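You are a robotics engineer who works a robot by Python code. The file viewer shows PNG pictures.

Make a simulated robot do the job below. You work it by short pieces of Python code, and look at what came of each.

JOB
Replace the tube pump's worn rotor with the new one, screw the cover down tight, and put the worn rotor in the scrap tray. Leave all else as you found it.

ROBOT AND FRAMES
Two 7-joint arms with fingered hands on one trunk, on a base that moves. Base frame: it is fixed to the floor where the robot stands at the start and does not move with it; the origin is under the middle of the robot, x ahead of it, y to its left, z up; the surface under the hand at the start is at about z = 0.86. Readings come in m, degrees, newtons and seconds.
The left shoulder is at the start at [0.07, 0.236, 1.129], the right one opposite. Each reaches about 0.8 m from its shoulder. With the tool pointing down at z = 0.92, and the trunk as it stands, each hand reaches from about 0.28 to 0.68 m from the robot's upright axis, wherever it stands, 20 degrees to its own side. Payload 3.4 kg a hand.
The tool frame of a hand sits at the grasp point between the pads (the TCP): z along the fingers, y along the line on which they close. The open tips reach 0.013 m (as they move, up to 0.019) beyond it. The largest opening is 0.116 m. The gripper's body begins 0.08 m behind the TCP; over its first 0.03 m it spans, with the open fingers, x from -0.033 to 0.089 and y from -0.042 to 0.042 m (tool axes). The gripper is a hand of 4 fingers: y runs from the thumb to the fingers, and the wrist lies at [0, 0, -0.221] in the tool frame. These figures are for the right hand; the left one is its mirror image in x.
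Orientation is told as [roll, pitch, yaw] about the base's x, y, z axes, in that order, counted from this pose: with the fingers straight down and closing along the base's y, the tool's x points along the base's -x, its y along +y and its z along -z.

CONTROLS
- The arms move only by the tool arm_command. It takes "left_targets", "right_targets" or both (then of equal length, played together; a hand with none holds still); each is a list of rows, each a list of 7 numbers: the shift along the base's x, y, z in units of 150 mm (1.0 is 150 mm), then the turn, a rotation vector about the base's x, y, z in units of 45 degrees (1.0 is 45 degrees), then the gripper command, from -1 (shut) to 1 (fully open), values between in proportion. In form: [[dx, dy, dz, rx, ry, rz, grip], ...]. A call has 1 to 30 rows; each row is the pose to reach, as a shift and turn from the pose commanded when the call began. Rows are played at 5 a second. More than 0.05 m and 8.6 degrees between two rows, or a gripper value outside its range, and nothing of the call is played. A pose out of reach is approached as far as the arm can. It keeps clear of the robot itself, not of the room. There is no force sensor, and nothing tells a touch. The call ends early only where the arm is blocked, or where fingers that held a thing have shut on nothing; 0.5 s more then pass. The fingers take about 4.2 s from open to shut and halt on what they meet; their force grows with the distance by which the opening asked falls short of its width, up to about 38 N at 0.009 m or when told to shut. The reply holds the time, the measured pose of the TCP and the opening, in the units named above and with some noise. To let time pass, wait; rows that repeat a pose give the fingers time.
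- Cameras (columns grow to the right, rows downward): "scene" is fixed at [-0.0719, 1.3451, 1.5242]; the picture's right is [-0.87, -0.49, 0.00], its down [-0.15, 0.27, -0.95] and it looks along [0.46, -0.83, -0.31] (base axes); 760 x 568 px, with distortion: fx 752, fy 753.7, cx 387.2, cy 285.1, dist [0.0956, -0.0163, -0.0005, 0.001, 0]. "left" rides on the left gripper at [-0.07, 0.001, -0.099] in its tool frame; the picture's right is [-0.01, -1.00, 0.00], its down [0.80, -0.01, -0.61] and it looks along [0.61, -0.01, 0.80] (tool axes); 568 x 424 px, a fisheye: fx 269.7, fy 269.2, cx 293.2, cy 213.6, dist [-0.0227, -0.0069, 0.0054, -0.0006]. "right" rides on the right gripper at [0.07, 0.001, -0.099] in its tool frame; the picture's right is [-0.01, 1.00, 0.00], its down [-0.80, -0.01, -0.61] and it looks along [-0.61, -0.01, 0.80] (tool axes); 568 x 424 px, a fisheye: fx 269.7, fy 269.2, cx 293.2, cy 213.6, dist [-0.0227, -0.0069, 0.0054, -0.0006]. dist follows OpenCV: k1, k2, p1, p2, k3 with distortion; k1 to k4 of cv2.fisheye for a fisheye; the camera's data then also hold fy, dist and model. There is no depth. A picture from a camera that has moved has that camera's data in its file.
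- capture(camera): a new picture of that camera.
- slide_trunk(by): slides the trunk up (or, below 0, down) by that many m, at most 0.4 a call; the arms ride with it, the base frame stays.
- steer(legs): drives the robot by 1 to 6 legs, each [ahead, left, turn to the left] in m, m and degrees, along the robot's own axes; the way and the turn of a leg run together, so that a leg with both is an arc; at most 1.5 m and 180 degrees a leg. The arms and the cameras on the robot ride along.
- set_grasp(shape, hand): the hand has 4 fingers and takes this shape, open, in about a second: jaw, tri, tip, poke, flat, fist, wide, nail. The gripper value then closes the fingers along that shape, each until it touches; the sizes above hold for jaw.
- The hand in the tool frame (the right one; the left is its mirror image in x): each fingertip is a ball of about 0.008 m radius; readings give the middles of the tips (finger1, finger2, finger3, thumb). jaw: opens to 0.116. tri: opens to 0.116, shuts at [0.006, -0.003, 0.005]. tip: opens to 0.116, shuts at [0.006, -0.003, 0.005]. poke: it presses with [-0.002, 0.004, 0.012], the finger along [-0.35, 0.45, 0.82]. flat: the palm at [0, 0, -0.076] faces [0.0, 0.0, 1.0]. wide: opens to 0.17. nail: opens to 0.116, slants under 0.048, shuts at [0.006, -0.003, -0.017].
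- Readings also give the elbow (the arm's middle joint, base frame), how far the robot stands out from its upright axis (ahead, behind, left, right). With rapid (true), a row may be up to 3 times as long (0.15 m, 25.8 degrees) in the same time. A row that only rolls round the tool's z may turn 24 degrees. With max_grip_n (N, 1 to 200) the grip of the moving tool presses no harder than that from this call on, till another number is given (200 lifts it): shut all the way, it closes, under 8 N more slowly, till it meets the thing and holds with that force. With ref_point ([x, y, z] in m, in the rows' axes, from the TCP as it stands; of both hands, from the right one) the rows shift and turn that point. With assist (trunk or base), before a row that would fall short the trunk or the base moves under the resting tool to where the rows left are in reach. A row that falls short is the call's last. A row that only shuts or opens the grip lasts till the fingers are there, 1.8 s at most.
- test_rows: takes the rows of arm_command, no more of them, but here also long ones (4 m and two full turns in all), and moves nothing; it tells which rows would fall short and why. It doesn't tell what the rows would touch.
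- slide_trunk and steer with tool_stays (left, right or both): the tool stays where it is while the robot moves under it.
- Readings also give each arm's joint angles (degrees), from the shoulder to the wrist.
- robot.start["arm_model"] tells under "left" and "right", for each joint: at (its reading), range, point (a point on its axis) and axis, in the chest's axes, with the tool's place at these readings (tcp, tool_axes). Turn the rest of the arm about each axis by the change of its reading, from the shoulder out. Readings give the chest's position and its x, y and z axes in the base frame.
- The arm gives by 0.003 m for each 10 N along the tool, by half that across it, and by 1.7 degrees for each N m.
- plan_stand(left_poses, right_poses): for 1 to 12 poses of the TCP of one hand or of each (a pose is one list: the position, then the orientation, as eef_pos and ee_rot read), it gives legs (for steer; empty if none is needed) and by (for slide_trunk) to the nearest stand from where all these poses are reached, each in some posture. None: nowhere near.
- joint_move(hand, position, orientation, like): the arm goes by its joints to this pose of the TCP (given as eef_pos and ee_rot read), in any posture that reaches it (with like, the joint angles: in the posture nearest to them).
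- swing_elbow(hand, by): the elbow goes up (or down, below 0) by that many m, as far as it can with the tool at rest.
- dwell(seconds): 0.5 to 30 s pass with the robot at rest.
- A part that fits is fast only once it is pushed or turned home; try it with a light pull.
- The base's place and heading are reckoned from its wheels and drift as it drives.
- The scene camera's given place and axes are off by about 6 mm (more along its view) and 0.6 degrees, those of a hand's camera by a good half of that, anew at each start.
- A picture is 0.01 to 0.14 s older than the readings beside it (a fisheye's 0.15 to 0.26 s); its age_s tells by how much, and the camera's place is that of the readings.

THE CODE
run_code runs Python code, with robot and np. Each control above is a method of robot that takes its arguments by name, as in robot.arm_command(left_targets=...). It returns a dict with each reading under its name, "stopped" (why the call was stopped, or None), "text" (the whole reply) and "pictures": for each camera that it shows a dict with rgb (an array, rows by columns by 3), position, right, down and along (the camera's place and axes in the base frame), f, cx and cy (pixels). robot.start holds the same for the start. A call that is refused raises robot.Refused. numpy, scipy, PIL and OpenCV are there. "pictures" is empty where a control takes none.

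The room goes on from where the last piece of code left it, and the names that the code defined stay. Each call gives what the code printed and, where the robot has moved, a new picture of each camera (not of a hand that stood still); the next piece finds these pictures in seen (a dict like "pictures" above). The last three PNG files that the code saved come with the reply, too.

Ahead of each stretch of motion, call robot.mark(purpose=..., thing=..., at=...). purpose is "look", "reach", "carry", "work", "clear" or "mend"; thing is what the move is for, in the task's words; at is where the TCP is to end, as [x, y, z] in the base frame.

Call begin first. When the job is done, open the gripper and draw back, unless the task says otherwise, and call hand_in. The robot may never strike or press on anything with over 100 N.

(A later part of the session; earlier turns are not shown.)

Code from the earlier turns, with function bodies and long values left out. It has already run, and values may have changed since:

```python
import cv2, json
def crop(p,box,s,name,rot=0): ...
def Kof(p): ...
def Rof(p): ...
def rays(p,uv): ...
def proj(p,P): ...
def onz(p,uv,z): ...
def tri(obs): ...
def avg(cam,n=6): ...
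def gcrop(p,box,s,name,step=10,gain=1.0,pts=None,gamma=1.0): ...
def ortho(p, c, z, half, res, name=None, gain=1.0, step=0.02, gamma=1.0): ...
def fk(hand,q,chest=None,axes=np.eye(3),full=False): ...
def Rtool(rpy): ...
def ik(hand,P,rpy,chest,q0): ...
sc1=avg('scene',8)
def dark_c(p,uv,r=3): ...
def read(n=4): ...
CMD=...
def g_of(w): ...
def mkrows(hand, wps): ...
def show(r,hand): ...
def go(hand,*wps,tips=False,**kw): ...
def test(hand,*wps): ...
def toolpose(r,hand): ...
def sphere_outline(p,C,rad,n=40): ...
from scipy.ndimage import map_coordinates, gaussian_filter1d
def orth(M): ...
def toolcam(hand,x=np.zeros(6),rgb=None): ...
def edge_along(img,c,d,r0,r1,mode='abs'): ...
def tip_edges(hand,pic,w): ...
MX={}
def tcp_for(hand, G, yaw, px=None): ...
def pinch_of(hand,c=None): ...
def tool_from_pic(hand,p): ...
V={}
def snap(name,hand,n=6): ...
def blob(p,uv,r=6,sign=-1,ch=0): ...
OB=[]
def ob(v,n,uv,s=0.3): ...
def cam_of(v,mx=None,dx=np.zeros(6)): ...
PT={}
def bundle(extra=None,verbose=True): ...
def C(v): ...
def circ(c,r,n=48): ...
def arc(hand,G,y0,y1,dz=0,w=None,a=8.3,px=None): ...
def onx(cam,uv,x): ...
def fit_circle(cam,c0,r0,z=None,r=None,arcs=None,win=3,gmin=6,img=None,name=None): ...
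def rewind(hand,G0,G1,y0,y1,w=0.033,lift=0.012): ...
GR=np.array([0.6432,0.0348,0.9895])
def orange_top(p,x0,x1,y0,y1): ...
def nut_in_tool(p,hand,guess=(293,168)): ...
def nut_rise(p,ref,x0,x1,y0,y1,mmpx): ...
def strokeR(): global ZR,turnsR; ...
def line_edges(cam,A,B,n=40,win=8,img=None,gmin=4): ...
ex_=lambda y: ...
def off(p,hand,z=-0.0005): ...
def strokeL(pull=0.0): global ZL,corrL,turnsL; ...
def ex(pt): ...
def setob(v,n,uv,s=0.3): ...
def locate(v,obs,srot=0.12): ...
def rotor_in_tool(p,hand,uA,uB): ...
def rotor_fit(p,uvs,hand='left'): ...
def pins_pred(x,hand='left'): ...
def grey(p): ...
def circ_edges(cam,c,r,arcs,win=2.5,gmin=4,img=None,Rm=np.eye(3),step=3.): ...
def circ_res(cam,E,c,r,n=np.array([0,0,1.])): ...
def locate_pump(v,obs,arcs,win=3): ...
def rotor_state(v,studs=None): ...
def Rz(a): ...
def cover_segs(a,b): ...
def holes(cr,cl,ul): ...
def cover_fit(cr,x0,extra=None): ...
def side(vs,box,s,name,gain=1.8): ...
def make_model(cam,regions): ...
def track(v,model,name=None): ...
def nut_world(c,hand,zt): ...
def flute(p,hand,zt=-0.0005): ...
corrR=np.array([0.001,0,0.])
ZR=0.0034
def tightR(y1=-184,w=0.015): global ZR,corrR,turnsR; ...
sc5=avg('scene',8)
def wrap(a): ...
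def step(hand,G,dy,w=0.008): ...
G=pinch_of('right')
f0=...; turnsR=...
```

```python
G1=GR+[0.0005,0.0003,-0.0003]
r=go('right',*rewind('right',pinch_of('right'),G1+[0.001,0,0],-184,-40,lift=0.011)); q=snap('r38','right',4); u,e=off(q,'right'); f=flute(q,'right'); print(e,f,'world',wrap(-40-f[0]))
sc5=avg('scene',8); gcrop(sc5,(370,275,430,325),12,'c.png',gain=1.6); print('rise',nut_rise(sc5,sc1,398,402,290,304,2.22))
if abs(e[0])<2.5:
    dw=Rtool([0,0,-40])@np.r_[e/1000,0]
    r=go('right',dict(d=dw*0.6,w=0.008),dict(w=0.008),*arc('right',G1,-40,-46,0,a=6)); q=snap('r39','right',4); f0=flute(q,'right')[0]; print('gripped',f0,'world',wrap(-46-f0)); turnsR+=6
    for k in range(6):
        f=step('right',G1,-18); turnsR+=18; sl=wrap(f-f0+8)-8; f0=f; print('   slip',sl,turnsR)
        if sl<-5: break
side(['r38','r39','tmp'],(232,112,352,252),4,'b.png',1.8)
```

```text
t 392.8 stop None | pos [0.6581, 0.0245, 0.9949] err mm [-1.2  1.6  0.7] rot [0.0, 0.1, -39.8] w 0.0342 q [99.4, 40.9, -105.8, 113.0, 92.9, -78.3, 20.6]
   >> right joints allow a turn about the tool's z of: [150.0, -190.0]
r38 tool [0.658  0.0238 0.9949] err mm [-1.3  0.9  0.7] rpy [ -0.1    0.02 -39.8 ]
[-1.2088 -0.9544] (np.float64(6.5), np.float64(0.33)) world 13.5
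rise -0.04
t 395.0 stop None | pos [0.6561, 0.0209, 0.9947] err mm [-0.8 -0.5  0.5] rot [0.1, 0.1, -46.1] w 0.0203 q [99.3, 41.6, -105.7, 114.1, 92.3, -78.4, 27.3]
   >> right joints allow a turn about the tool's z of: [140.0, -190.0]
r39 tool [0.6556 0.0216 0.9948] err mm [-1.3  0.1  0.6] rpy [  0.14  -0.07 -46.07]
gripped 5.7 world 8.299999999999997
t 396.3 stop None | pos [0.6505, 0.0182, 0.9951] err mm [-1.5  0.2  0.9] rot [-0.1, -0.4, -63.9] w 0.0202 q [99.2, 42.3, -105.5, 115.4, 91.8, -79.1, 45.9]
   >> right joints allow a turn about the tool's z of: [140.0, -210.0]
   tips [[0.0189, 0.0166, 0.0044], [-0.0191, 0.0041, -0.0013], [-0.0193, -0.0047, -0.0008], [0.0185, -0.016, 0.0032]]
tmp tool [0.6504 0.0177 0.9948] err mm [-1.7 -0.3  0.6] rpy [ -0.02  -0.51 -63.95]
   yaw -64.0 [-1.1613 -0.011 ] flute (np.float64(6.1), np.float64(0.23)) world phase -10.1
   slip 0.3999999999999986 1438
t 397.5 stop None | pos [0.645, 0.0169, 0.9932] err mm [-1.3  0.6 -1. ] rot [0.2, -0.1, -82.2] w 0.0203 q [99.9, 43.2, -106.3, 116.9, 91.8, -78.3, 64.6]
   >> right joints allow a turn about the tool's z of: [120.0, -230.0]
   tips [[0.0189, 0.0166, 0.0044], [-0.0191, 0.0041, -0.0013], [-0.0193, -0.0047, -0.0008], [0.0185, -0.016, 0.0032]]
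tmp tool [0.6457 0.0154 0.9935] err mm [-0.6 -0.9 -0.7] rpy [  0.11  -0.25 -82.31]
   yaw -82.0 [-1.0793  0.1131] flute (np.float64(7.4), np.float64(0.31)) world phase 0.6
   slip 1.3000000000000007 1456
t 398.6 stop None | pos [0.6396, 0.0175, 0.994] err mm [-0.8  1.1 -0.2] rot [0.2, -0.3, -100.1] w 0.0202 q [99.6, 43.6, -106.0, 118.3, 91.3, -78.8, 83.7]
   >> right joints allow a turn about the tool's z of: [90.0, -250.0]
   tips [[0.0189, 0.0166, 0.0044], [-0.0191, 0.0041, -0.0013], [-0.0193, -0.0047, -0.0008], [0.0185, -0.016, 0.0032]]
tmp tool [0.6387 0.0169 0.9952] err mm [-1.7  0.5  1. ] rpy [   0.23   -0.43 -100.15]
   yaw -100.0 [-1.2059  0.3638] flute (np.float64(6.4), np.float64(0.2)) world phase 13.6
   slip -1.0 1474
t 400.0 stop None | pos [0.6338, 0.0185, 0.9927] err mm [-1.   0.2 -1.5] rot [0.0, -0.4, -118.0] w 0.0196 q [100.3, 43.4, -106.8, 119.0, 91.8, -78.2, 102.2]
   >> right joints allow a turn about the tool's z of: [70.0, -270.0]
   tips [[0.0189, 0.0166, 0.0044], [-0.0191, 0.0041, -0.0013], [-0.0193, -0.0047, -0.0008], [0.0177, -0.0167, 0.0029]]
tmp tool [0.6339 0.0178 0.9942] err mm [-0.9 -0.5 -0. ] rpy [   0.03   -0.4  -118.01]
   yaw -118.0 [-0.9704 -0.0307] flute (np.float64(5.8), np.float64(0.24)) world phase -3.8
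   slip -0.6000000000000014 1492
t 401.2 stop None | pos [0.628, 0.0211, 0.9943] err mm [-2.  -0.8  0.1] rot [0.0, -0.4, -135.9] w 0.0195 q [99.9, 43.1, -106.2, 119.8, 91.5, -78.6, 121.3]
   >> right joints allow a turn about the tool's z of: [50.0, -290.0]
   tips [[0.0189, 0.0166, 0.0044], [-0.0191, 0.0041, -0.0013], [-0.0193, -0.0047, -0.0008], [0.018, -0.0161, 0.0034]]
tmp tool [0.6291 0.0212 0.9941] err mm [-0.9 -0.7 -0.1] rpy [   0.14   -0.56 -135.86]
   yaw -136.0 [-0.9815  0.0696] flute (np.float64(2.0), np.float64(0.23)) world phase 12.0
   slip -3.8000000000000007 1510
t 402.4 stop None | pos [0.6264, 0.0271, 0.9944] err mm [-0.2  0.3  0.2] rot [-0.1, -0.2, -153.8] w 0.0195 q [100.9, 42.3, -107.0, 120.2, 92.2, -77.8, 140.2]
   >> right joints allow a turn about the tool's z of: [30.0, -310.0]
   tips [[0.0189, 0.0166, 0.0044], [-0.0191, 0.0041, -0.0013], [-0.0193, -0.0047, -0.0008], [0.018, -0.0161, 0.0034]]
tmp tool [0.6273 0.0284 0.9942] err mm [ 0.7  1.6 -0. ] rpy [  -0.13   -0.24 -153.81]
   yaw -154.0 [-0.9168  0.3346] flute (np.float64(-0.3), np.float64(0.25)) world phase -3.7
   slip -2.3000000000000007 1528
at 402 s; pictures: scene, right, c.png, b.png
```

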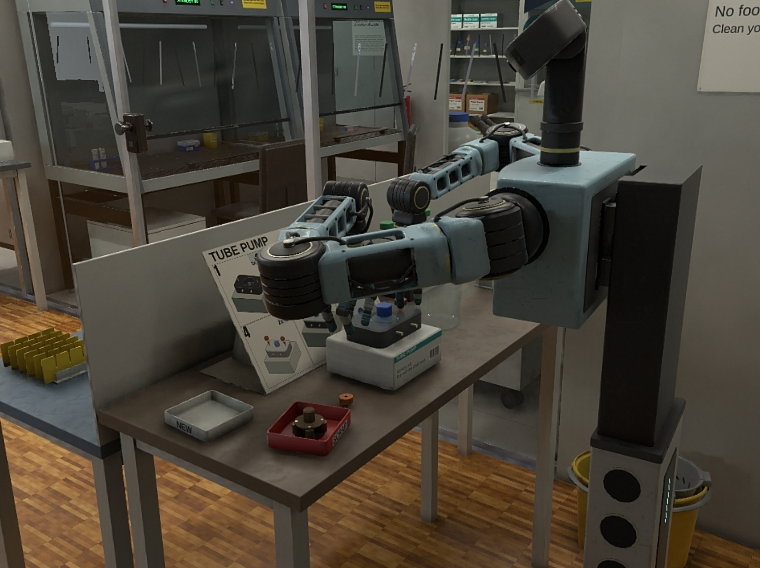

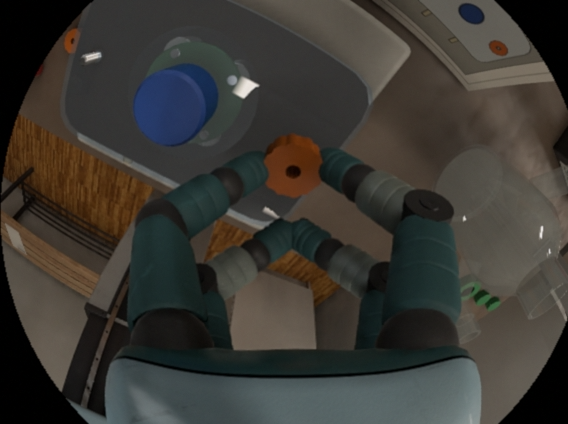

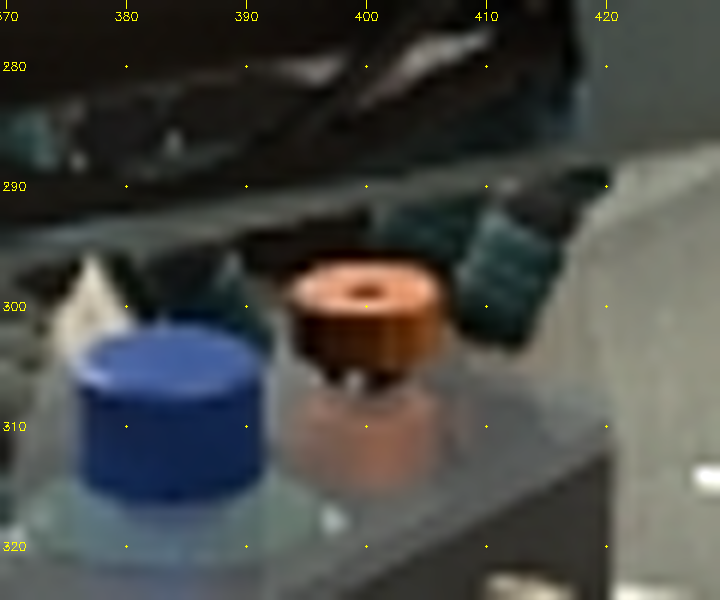

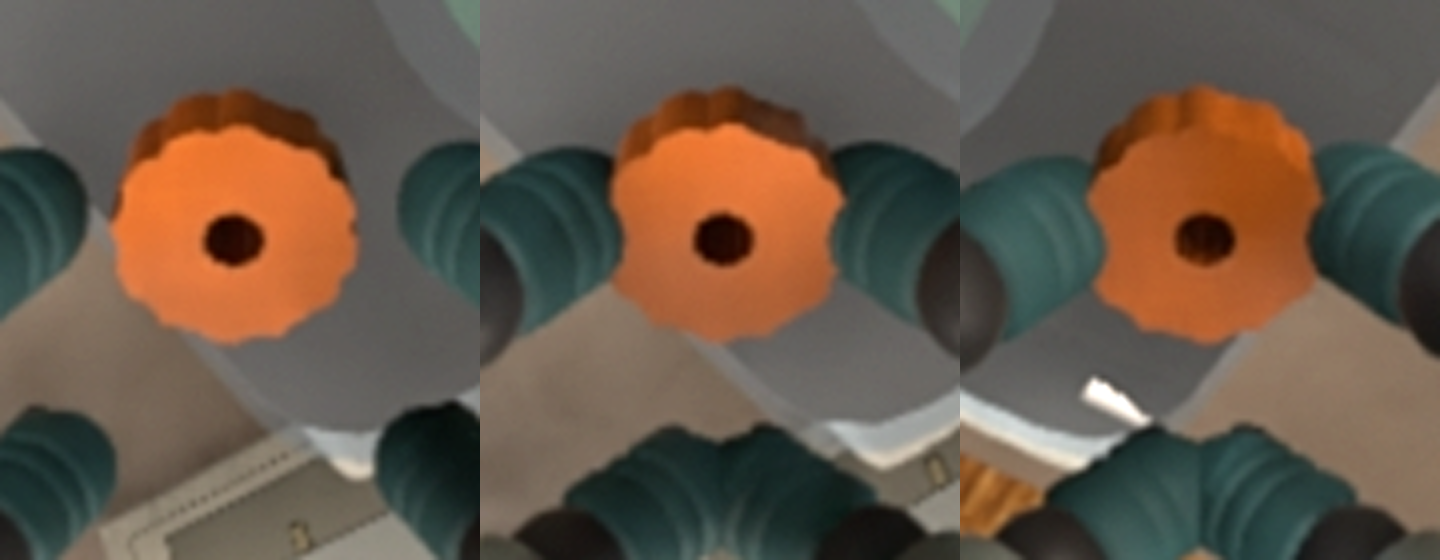

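```python
V['r40']=V['tmp']
for k in range(2):
    f=step('right',G1,-15); turnsR+=15; sl=wrap(f-f0+8)-8; f0=f; print('   slip',sl,turnsR); V['r4%d'%(k+1)]=V['tmp']
    if sl<-12: break
side(['r40','r41','tmp'],(232,112,352,252),4,'b.png',1.8)
sc5=avg('scene',8)
def shift(a,b,box):
    A=a['rgb'][box[1]:box[3],box[0]:box[2]].astype(np.float32).mean(2); B=b['rgb'][box[1]:box[3],box[0]:box[2]].astype(np.float32).mean(2)
    w=np.eye(2,3,dtype=np.float32); cc,w=cv2.findTransformECC(A,B,w,cv2.MOTION_TRANSLATION,(3,100,1e-6),None,1); return w[:,2].round(2),round(cc,3)
print('pump shift px',shift(sc1,sc5,(420,335,446,372)),shift(sc1,sc5,(380,350,420,392)))
```

```text
t 403.5 stop None | pos [0.6249, 0.0309, 0.9934] err mm [-0.1 -0.6 -0.8] rot [0.0, -0.3, -168.4] w 0.0195 q [100.5, 41.3, -106.4, 120.0, 92.2, -78.2, 155.8]
   >> right joints allow a turn about the tool's z of: [10.0, -320.0]
   tips [[0.0189, 0.0166, 0.0044], [-0.0191, 0.0041, -0.0013], [-0.0193, -0.0047, -0.0008], [0.0167, -0.016, 0.0026]]
tmp tool [0.6254 0.0312 0.9938] err mm [ 0.4 -0.3 -0.4] rpy [   0.17   -0.48 -168.52]
   yaw -169.0 [-1.1381  0.1909] flute (np.float64(-2.4), np.float64(0.28)) world phase 13.4
   slip -2.1000000000000014 1543
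t 404.6 stop None | pos [0.6241, 0.0362, 0.9937] err mm [-0.6 -0.2 -0.5] rot [0.1, -0.1, 176.9] w 0.0197 q [100.7, 40.3, -107.0, 119.8, 92.0, -77.4, 171.2]
   >> right joints allow a turn about the tool's z of: [0.0, -340.0]
   tips [[0.0189, 0.0166, 0.0044], [-0.0191, 0.0041, -0.0013], [-0.0193, -0.0047, -0.0008], [0.018, -0.0158, 0.0031]]
tmp tool [0.6248 0.0362 0.9934] err mm [ 0.1 -0.2 -0.8] rpy [  0.1   -0.22 176.76]
   yaw -184.0 [-1.0025  0.216 ] flute (np.float64(-4.2), np.float64(0.21)) world phase 0.2
   slip -1.8000000000000007 1558
pump shift px (array([0.03, 0.01], dtype=float32), 0.996) (array([0.02, 0.02], dtype=float32), 0.99)
at 405 s; pictures: scene, right, b.png
```

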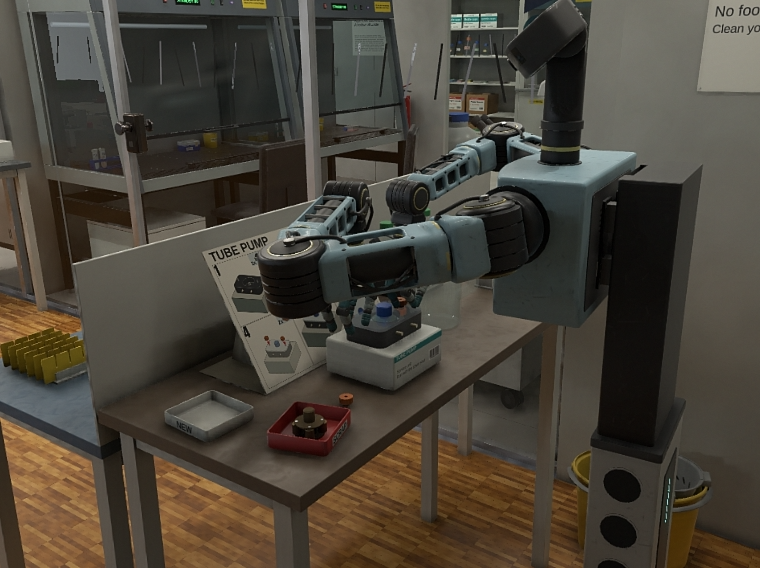

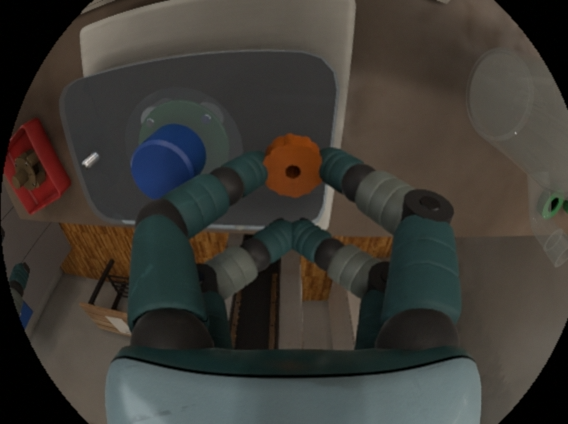

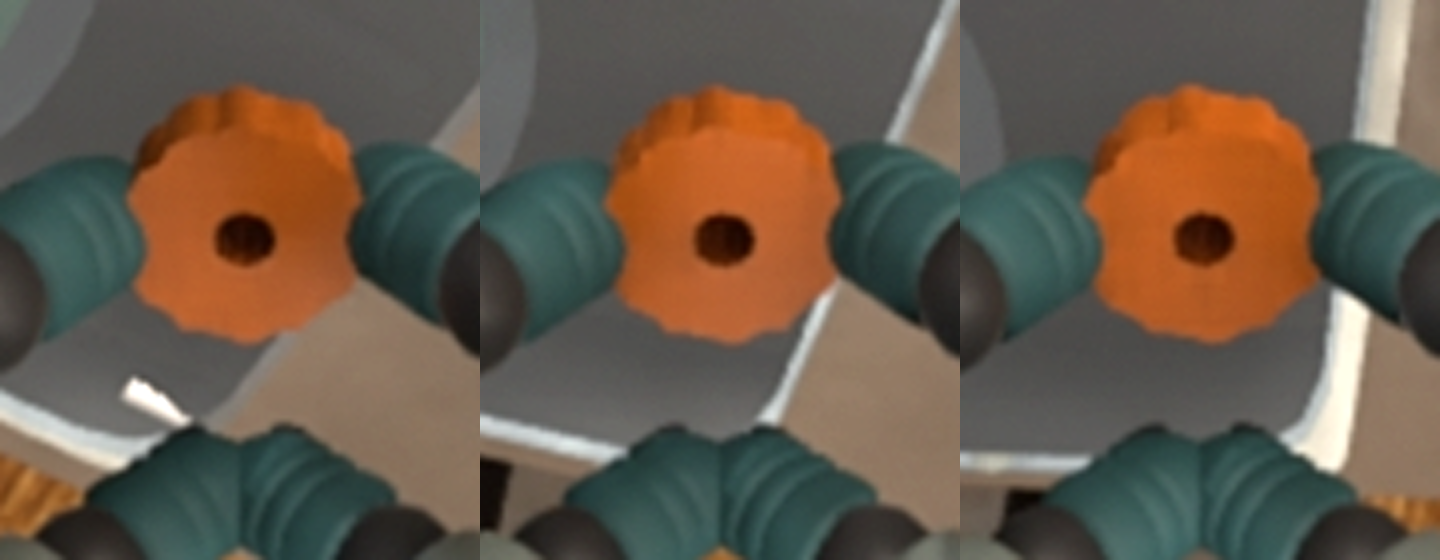

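```python
r=go('right',*rewind('right',pinch_of('right'),G1+[0.001,0.0005,0],-184,-105,lift=0.008)); q=snap('r43','right',4); u,e=off(q,'right'); f=flute(q,'right'); print(e,f,'world',wrap(-105-f[0]))
if abs(e[0])<2.5:
    dw=Rtool([0,0,-105])@np.r_[e/1000,0]
    r=go('right',dict(d=dw*0.6,w=0.008),dict(w=0.008),*arc('right',G1,-105,-117,0,a=6)); q=snap('r44','right',4); f0=flute(q,'right')[0]; print('gripped',f0,'world',wrap(-117-f0))
    for k in range(3):
        f=step('right',G1,-12); sl=wrap(f-f0+8)-8; f0=f; print('   slip',sl)
        if sl<-8: break
side(['r43','r44','tmp'],(232,112,352,252),4,'b.png',1.8)
sc5=avg('scene',8); print('pump shift px',shift(sc1,sc5,(420,335,446,372)),shift(sc1,sc5,(380,350,420,392)))
```

```text
t 408.7 stop None | pos [0.6356, 0.0174, 0.9949] err mm [-4.2  0.2  0.7] rot [-0.2, 0.1, -105.1] w 0.0332 q [100.0, 43.6, -106.4, 118.2, 92.0, -78.2, 88.3]
   >> right joints allow a turn about the tool's z of: [80.0, -260.0]
r43 tool [0.6363 0.0177 0.9944] err mm [-3.5  0.4  0.2] rpy [  -0.25   -0.09 -105.07]
[-1.2147  1.6999] (np.float64(13.0), np.float64(0.21)) world 2.0
t 410.1 stop None | pos [0.6333, 0.0186, 0.9943] err mm [-1.8  0.4  0.1] rot [0.2, -0.3, -116.8] w 0.021 q [99.7, 43.6, -106.3, 119.0, 91.3, -78.5, 101.0]
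   >> right joints allow a turn about the tool's z of: [70.0, -270.0]
r44 tool [0.6344 0.0194 0.9947] err mm [-0.7  1.2  0.5] rpy [   0.1    -0.39 -116.76]
gripped 4.1 world -1.0999999999999943
t 411.1 stop None | pos [0.6315, 0.021, 0.9925] err mm [-0.2  0.7 -1.7] rot [0.0, -0.3, -128.8] w 0.0214 q [99.3, 43.4, -105.9, 119.5, 91.2, -78.7, 113.6]
   >> right joints allow a turn about the tool's z of: [60.0, -280.0]
   tips [[0.019, 0.0168, 0.0048], [-0.0189, 0.0046, -0.0012], [-0.0182, -0.0057, -0.0012], [0.0173, -0.0163, 0.0019]]
tmp tool [0.6316 0.0205 0.9941] err mm [-0.1  0.2 -0.1] rpy [   0.11   -0.36 -128.71]
   yaw -129.0 [-1.2373  0.8577] flute (np.float64(-8.7), np.float64(0.22)) world phase -0.3
   slip -12.799999999999999
pump shift px (array([0.02, 0.02], dtype=float32), 0.997) (array([0.03, 0.01], dtype=float32), 0.992)
at 411 s; pictures: scene, right, b.png
```

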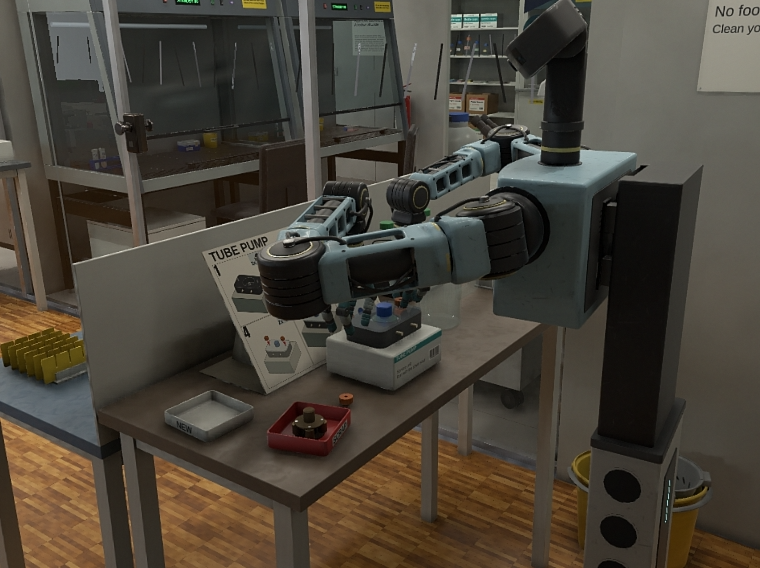

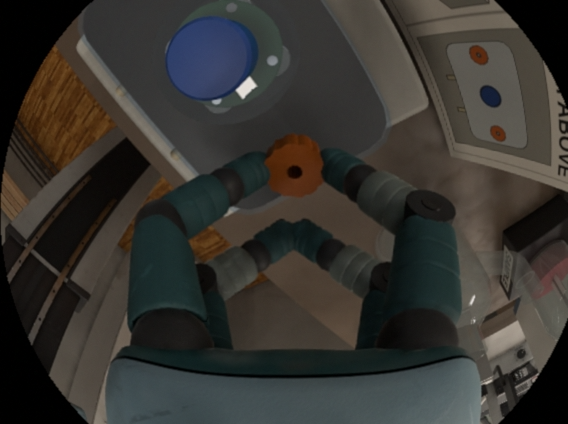

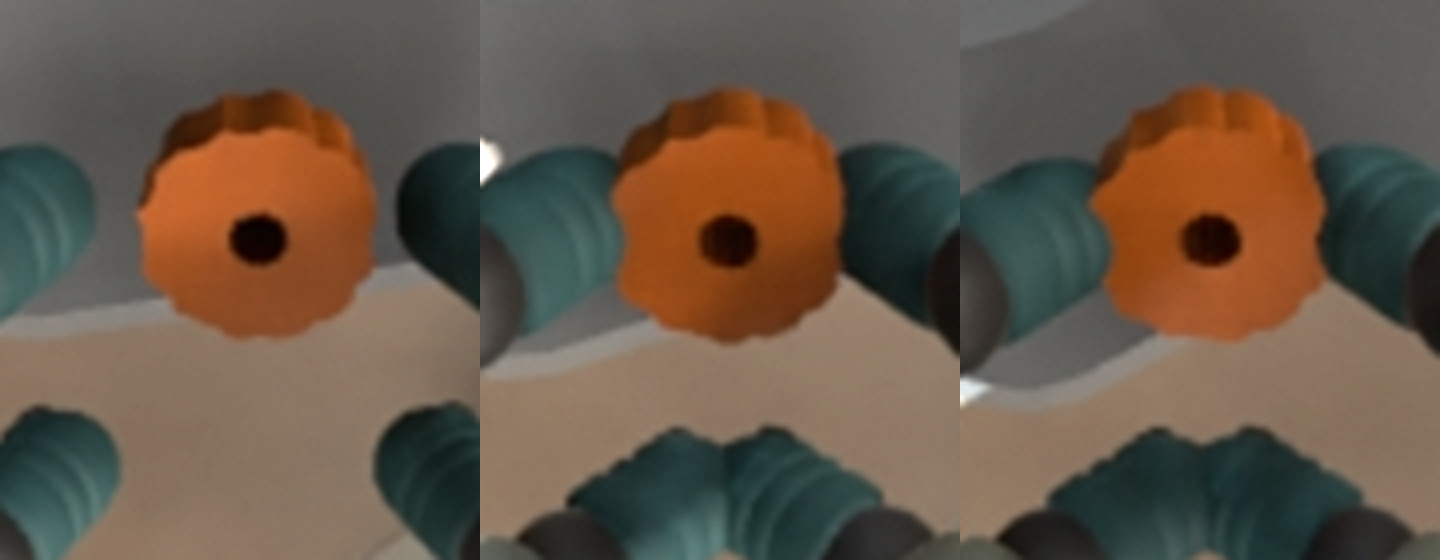

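```python
for k in range(3):
    f=step('right',G1,-11,w=0.0); sl=wrap(f-f0+8)-8; f0=f; print('   slip',sl); V['t%d'%k]=V['tmp']
side(['t0','t1','t2'],(232,112,352,252),4,'b.png',1.8)
sc5=avg('scene',8); print('pump shift px',shift(sc1,sc5,(420,335,446,372)),shift(sc1,sc5,(380,350,420,392)))
```

```text
t 412.1 stop None | pos [0.6282, 0.023, 0.9942] err mm [-0.9  0.1 -0. ] rot [0.2, -0.3, -139.2] w 0.0214 q [100.5, 42.9, -106.8, 120.0, 91.7, -78.2, 124.8]
   >> right joints allow a turn about the tool's z of: [40.0, -290.0]
   tips [[0.019, 0.0168, 0.0048], [-0.0189, 0.0046, -0.0012], [-0.0182, -0.0057, -0.0012], [0.0157, -0.0158, 0.0025]]
tmp tool [0.6276 0.0231 0.9932] err mm [-1.6  0.2 -1. ] rpy [   0.2    -0.37 -139.13]
   yaw -140.0 [-1.0822  0.7298] flute (np.float64(11.5), np.float64(0.32)) world phase -1.5
   slip -9.799999999999997
t 413.1 stop None | pos [0.6249, 0.0252, 0.9933] err mm [-2.2 -0.7 -0.9] rot [0.1, -0.3, -150.1] w 0.0214 q [100.1, 42.8, -106.4, 120.3, 91.6, -78.3, 136.2]
   >> right joints allow a turn about the tool's z of: [30.0, -300.0]
   tips [[0.019, 0.0168, 0.0048], [-0.0189, 0.0046, -0.0012], [-0.0182, -0.0057, -0.0012], [0.0178, -0.0164, 0.0022]]
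tmp tool [0.6253 0.0252 0.9935] err mm [-1.8 -0.6 -0.7] rpy [   0.14   -0.31 -150.03]
   yaw -151.0 [-0.3129  0.6633] flute (np.float64(8.5), np.float64(0.21)) world phase -9.5
   slip -3.0
t 414.4 stop None | pos [0.6188, 0.0261, 0.9936] err mm [-6.8 -3.1 -0.6] rot [0.0, -0.4, -162.0] w 0.021 q [99.7, 42.4, -106.1, 120.4, 91.6, -78.4, 148.7]
   >> right joints allow a turn about the tool's z of: [20.0, -320.0]
   tips [[0.0189, 0.0146, 0.0035], [-0.0189, 0.0046, -0.0012], [-0.0182, -0.0057, -0.0012], [0.0177, -0.0153, 0.0025]]
tmp tool [0.6207 0.0275 0.993 ] err mm [-4.9 -1.7 -1.2] rpy [   0.05   -0.42 -161.96]
   yaw -162.0 [ 4.7122 -0.1867] flute (np.float64(2.0), np.float64(0.31)) world phase -14.0
   slip -6.5
pump shift px (array([ 0.04, -0.  ], dtype=float32), 0.996) (array([0.02, 0.01], dtype=float32), 0.994)
at 414 s; pictures: scene, right, b.png
```

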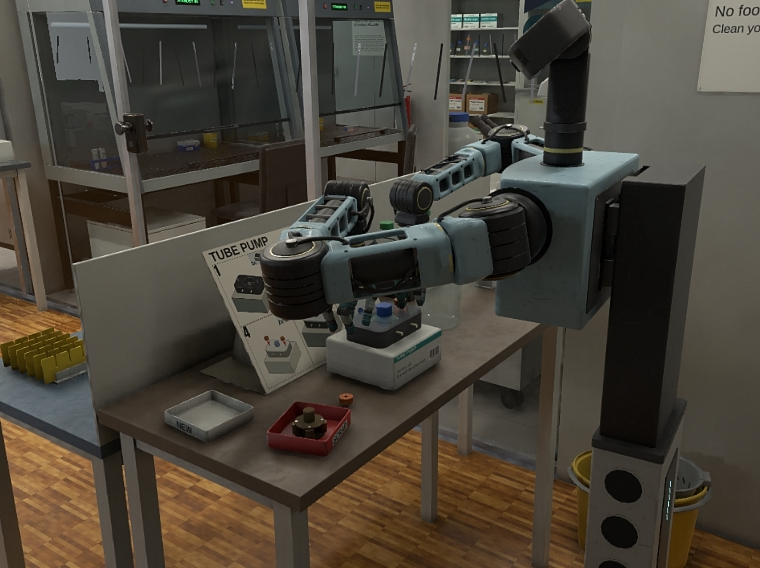

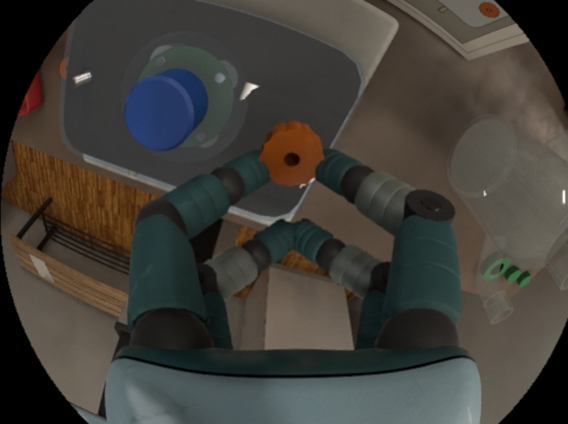

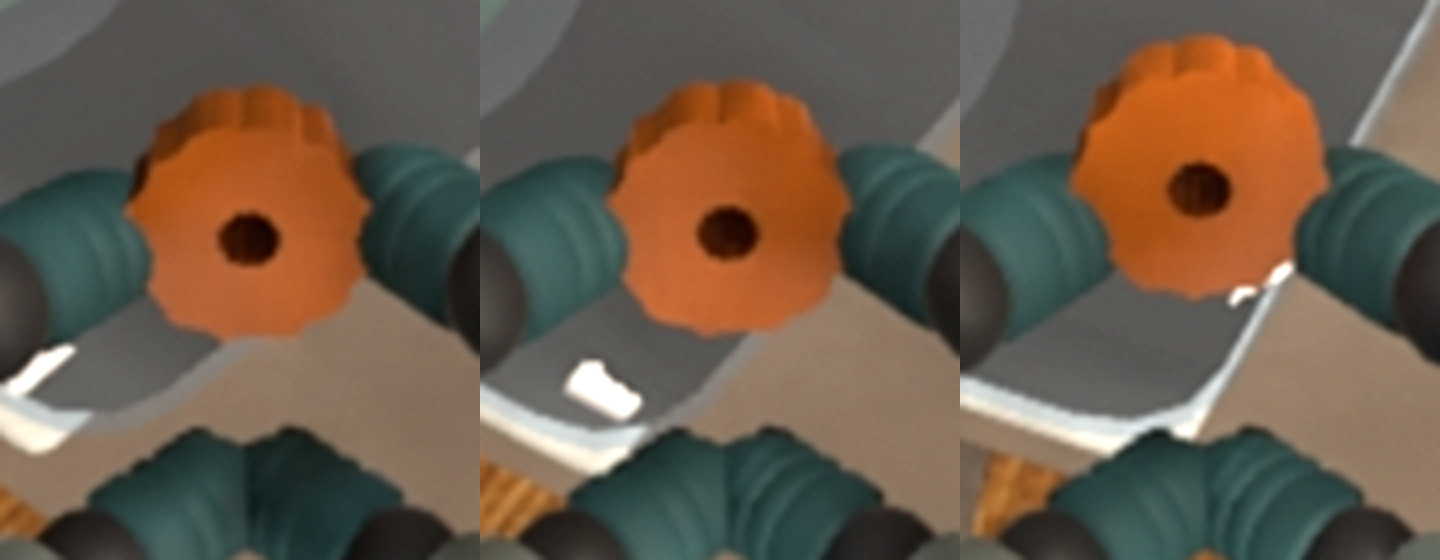

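```python
robot.mark(purpose="clear",thing="right thumb nut",at=[0.60,-0.10,1.09])
r=go('right',dict(w=0.034),dict(d=[0,0,0.006]),dict(d=[0,0,0.016]),dict(d=[0,-0.008,0.025]),dict(p=[0.60,-0.10,1.09])); p=snap('r45','right')
NLp=onz(C('l28'),blob(V['l32'],(300,96),6),0.8745)[0]; print(NLp,pinch_of('left',V['l8']['cmd']))
GP=np.array([0.6345,0.266,0.868])
robot.mark(purpose="reach",thing="left thumb nut",at=list(map(float,tcp_for('left',GP,0))))
r=go('left',dict(p=tcp_for('left',GP+[0,0,0.05],0),yaw=0),dict(d=[0,0,-0.015]),dict(d=[0,0,-0.006]),dict(d=[0,0,-0.001])); p=snap('l33','left')
c=cam_of('l33'); u=blob(p,proj(c,[*GP[:2],0.8745])[0],9); Nw=onz(c,u,0.8745)[0]; pin=c['P']+c['T']@[-0.019,0,0.005]; d=Nw-[0,0,0.006]-pin; print(u,Nw,d)
gcrop(p,(200,90,400,250),4,'b.png',20,1.8,pts=[u])
if np.abs(d[:2]).max()<0.004:
    r=go('left',dict(d=d*[0.8,0.8,0.55]),dict(d=[0,0,d[2]*0.33]),dict(d=[0,0,d[2]*0.10]),dict(d=[0,0,d[2]*0.02])); p=snap('l34','left'); u,e=off(p,'left',-0.001); print(u,e)
    gcrop(p,(220,110,370,230),6,'a.png',20,2.2)
```

```text
t 417.4 stop None | pos [0.5982, -0.0987, 1.0876] err mm [-1.8  1.3 -2.4] rot [-0.1, -0.3, -162.0] w 0.0352 q [110.3, 71.5, -98.8, 129.9, 101.7, -94.0, 130.1]
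   >> right joints allow a turn about the tool's z of: [40.0, -300.0]
r45 tool [ 0.6002 -0.0979  1.0893] err mm [ 0.2  2.1 -0.7] rpy [  -0.08   -0.27 -162.02]
[0.6356 0.2678 0.8745] [0.635 0.266 0.867]
t 419.3 stop None | pos [0.6151, 0.2639, 0.9018] err mm [-0.4 -2.1  0.8] rot [0.1, -0.1, -0.1] w 0.035 q [65.7, 43.5, -87.8, 117.3, -112.5, 85.2, -15.6]
   >> left joints allow a turn about the tool's z of: [160.0, -210.0]
l33 tool [0.6159 0.2659 0.9002] err mm [ 0.4 -0.1 -0.8] rpy [-0.02  0.07 -0.16]
[292.3515 143.5999] [0.6352 0.2665 0.8745] [ 0.0004  0.0007 -0.0267]
t 420.5 stop None | pos [0.6165, 0.2648, 0.8753] err mm [ 0.7 -1.8  1. ] rot [0.1, -0.1, -0.1] w 0.035 q [63.3, 42.6, -89.7, 114.7, -115.6, 82.2, -16.3]
   >> left joints allow a turn about the tool's z of: [160.0, -220.0]
l34 tool [0.6152 0.2648 0.8744] err mm [-0.6 -1.7  0.1] rpy [-0.04  0.1  -0.15]
[290.7625 167.0446] [-0.7139  1.2319]
at 421 s; pictures: scene, right, left, b.png, a.png
```

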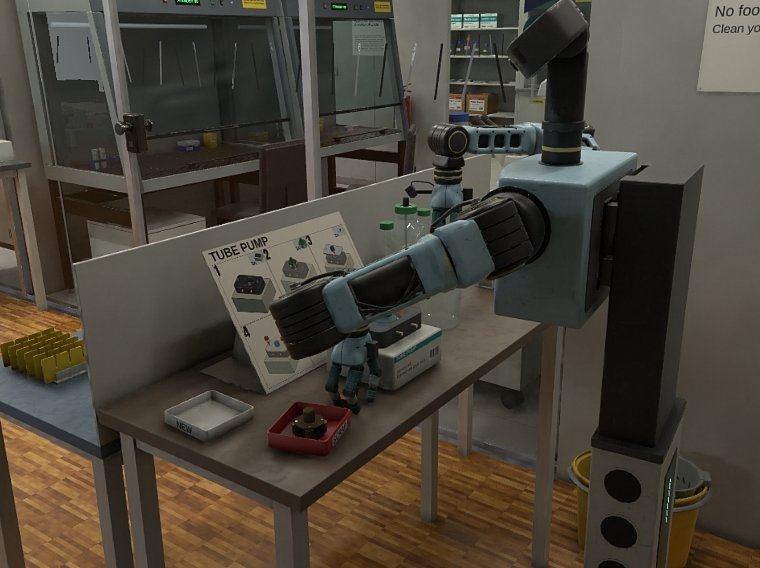

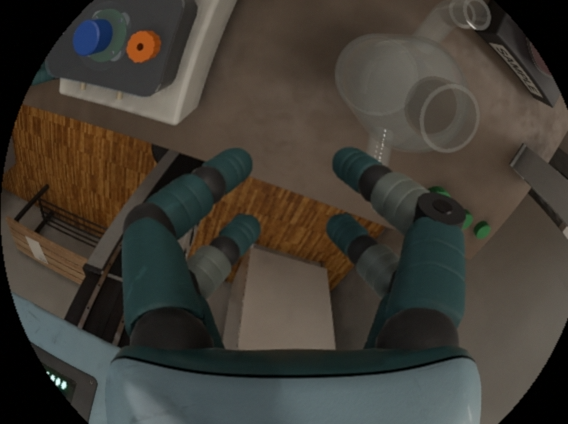

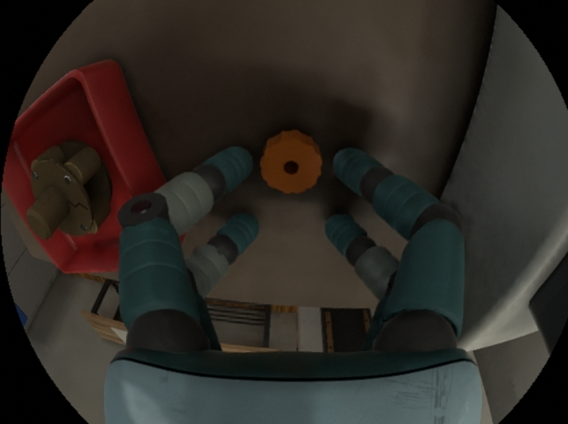

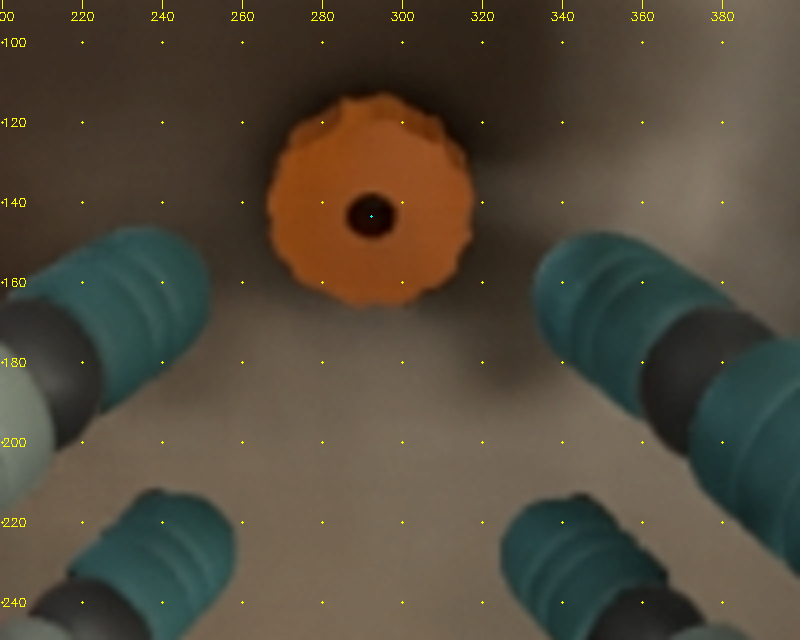

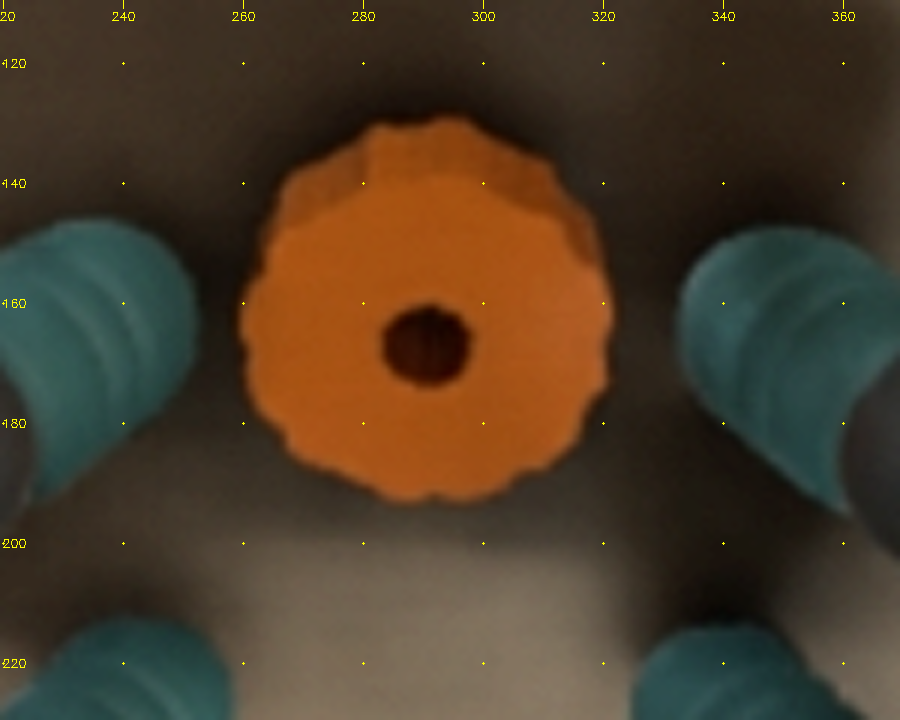

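```python
r=go('left',dict(d=[0.0004,0.0009,-0.0003],w=0.03),dict(w=0.015,n=2),tips=True); p=snap('l35','left')
GS=np.array([0.6548,0.1512,0.0])
robot.mark(purpose="carry",thing="left thumb nut, onto its stud",at=list(map(float,tcp_for('left',GS+[0,0,0.994],20))))
wp=[dict(d=[0,0,0.008]),dict(d=[0,0,0.02]),dict(p=tcp_for('left',[0.637,0.262,0.985],6),yaw=6),dict(p=tcp_for('left',[0.645,0.215,1.022],13),yaw=13),dict(p=tcp_for('left',GS+[-0.002,0.012,1.021],20),yaw=20),dict(p=tcp_for('left',GS+[0,0.001,1.013],20)),dict(p=tcp_for('left',GS+[0,0,1.005],20)),dict(d=[0,0,-0.0025]),dict(d=[0,0,-0.0005])]
test('left',*wp)
r=go('left',*wp,tips=True); p=snap('l36','left')
side(['l34','l35','l36'],(252,122,332,202),6,'b.png',2.0)
PT['NL6']=PT['NL']+[0,0,0.0005]
c6=locate_pump('l6',[('NL6',(293.2,170.16))]+[(o[1],o[2]) for o in OB if o[0]=='l6'],[(-60,20)],win=2)
regL=[([(272,34),(288,34),(232,140),(224,140)],0.932),([(356,0),(372,0),(508,118),(498,126)],0.931),([(506,134),(514,136),(494,162),(488,158)],0.931)]
gcrop(c6,(180,0,540,260),3,'c.png',20,1.8)
gcrop(p,(180,0,540,260),3,'a.png',20,1.8)
```

```text
t 422.1 stop None | pos [0.6156, 0.2667, 0.8747] err mm [-0.6 -0.8  0.7] rot [0.1, -0.2, -0.1] w 0.0196 q [63.2, 42.8, -89.7, 114.7, -115.6, 82.1, -16.5]
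   >> left joints allow a turn about the tool's z of: [160.0, -220.0]
   tips [[-0.0189, 0.0168, 0.0042], [0.0195, 0.0044, 0.0006], [0.0191, -0.0049, 0.0005], [-0.0195, -0.017, 0.0033]]
l35 tool [0.6153 0.2676 0.874 ] err mm [-0.9  0.1 -0.1] rpy [-0.    0.06 -0.16]
14 every row is in reach
left fingertips at the last pose, as now bent (base frame): [[0.649, 0.167, 1.004], [0.617, 0.142, 1.007], [0.62, 0.133, 1.007], [0.66, 0.135, 1.005]]
t 425.2 stop None | pos [0.6346, 0.1434, 1.0071] err mm [-2.3 -1.3  0.1] rot [0.0, 0.0, 19.9] w 0.0189 q [77.3, 18.3, -80.9, 103.5, -100.8, 97.6, 13.5]
   >> left joints allow a turn about the tool's z of: [180.0, -160.0]
   tips [[-0.0189, 0.0168, 0.0042], [0.0188, 0.0054, 0.0017], [0.0202, -0.0053, 0.0009], [-0.0176, -0.0171, 0.0038]]
l36 tool [0.6354 0.1441 1.0061] err mm [-1.6 -0.6 -0.9] rpy [ 0.05  0.05 19.86]
l6 true tool [0.6361 0.1432 0.9929] -cmd mm [-0.3 -1.3 -1.6] rpy [-0.05  0.09 19.99] res [ 0.  -1.3  0.5  0.2 -0.2  1.6 -0.1  0. ] 0.41
at 425 s; pictures: scene, left, b.png, c.png, a.png
```

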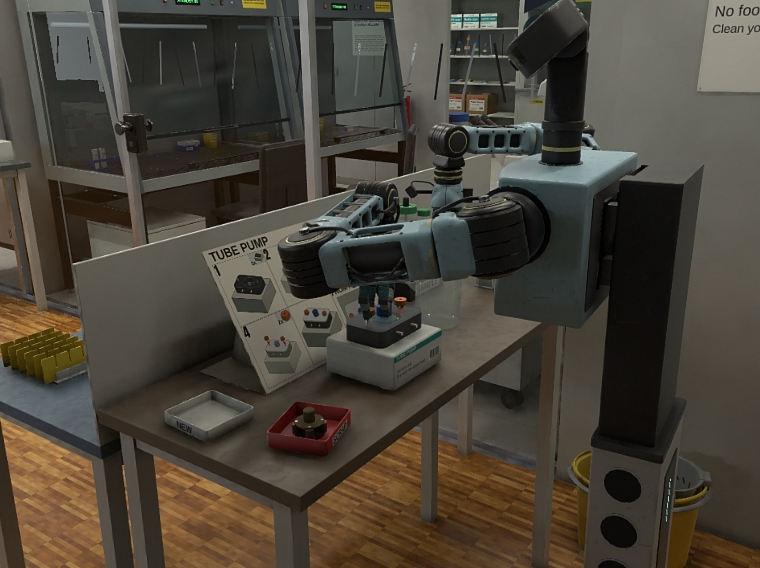

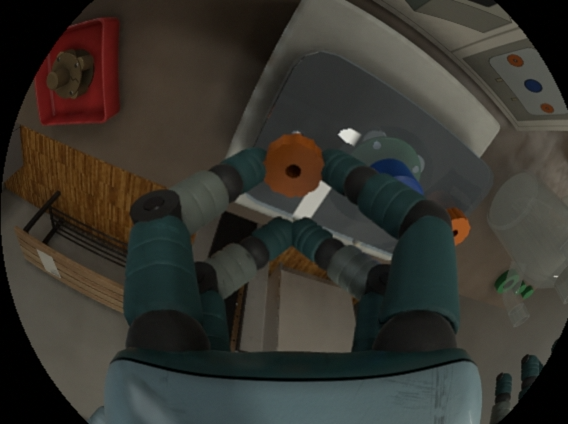

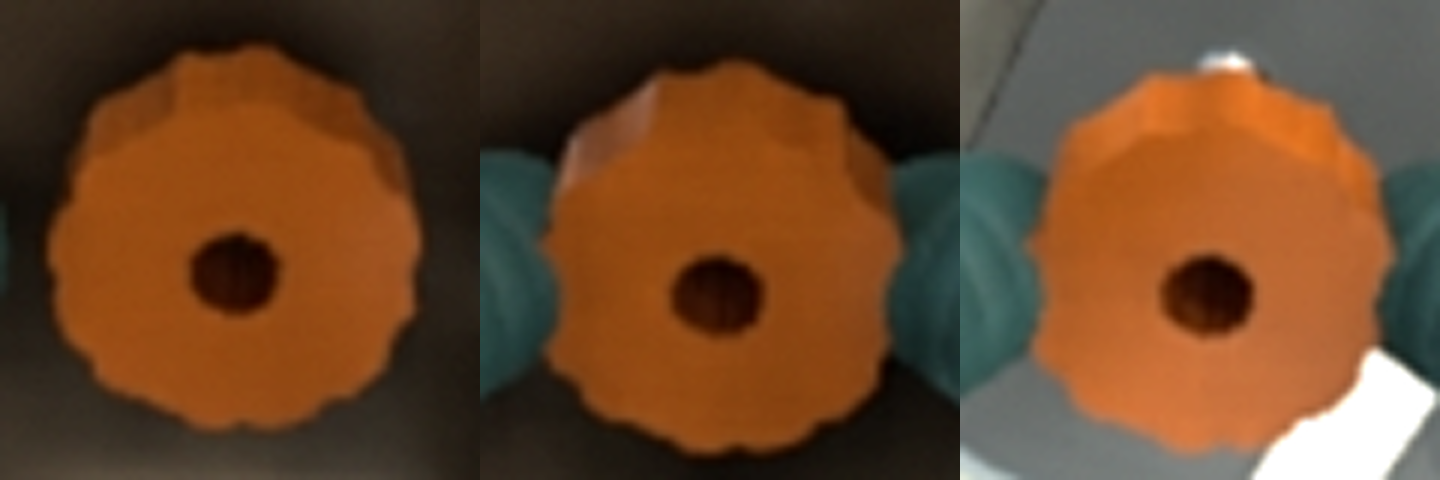

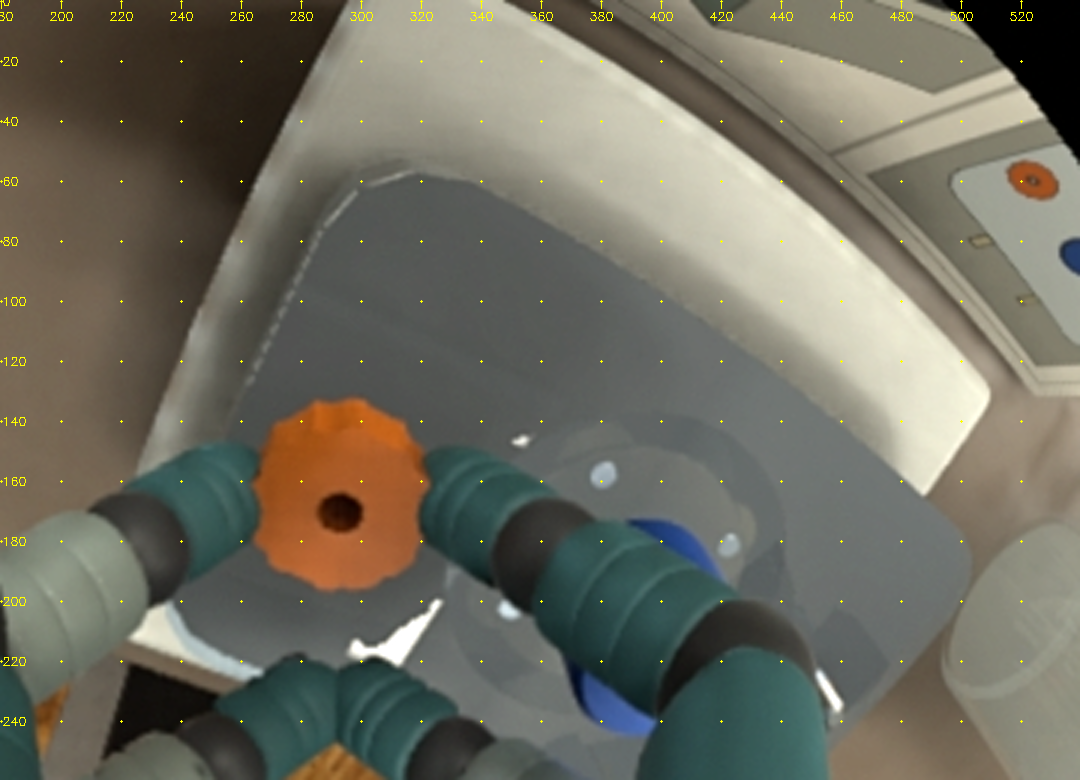

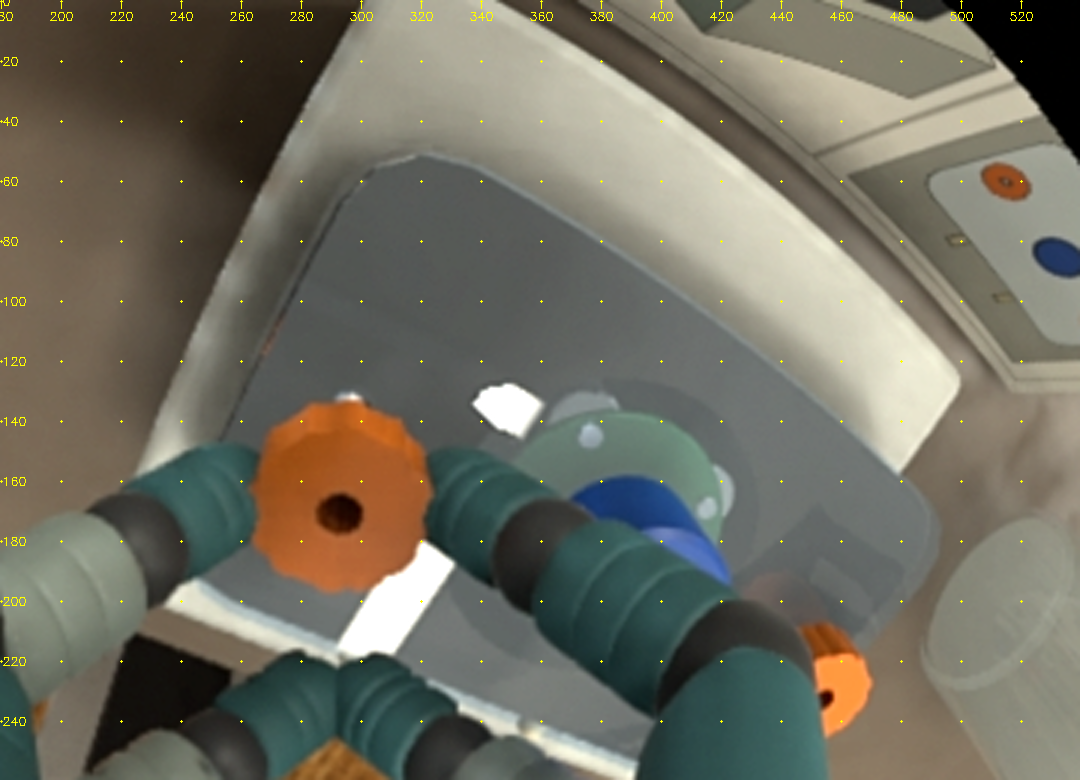

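```python
regL=[([(283,10),(296,10),(236,136),(224,136)],0.932),([(352,0),(361,0),(422,40),(462,76),(506,120),(500,126),(456,82),(416,47),(352,8)],0.931),([(505,134),(513,136),(494,162),(486,158)],0.931)]
ML=make_model(c6,regL); print(len(ML))
zt6=(c6['T'].T@(PT['NL6']-c6['P']))[2]; print(zt6)
REF=None
for v,zt in (('l6',zt6),('l7',-0.001),('l36',-0.002)):
    c=track(v,ML,'a.png'); t,b=nut_world(c,'left',zt); print('   top',(t-PT['NL'])*1000,'bottom',(b-PT['sL'])*1000, nut_in_tool(V[v],'left')[2])
c2=locate('l36',[('pA',blob(V['l36'],(376.5,144.7),7,1,0)),('pB',blob(V['l36'],(415.3,168.7),5,1,0)),('NR',(454.8,231.8))]); t,b=nut_world(c2,'left',-0.002); print('   top',(t-PT['NL'])*1000)
print(proj(c2,[np.r_[PT['sL'][:2],0.9728]]))
sc5=avg('scene',8); gcrop(sc5,(340,290,400,340),12,'c.png',gain=1.6); print(nut_rise(sc5,sc1,370,372,300,319,2.08))
```

```text
108
-0.003048445825387206
l6 n 108 res px 0.15 true-cmd mm [-0.4 -1.4 -1.4] rpy [-0.01  0.05 20.09]
   top [-0.6693 -0.2901  0.7276] bottom [-0.784  -0.3062 -7.1064] 0.0031062519304407466
l7 n 108 res px 0.19 true-cmd mm [-1.2 -2.  -1.5] rpy [ 0.05  0.13 21.47]
   top [-2.0884 -0.9511  5.522 ] bottom [-2.23   -0.9578 -2.312 ] 0.0030979207517420164
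l36 n 108 res px 0.12 true-cmd mm [-3.  -1.6  1. ] rpy [ 0.02  0.06 21.29]
   top [-3.565  -0.1839 14.5347] bottom [-3.6845 -0.193   6.7007] 0.0031721940192855616
l36 true tool [0.6351 0.1449 1.0095] -cmd mm [-1.9  0.2  2.5] rpy [-0.02  0.06 19.85] res [-0.   0.2 -0.1 -0.8  0.2  0.7]
   top [-2.2831  1.1263 16.0434]
[[296.8226 134.0632]]
13.58
at 425 s; pictures: a.png, c.png
```

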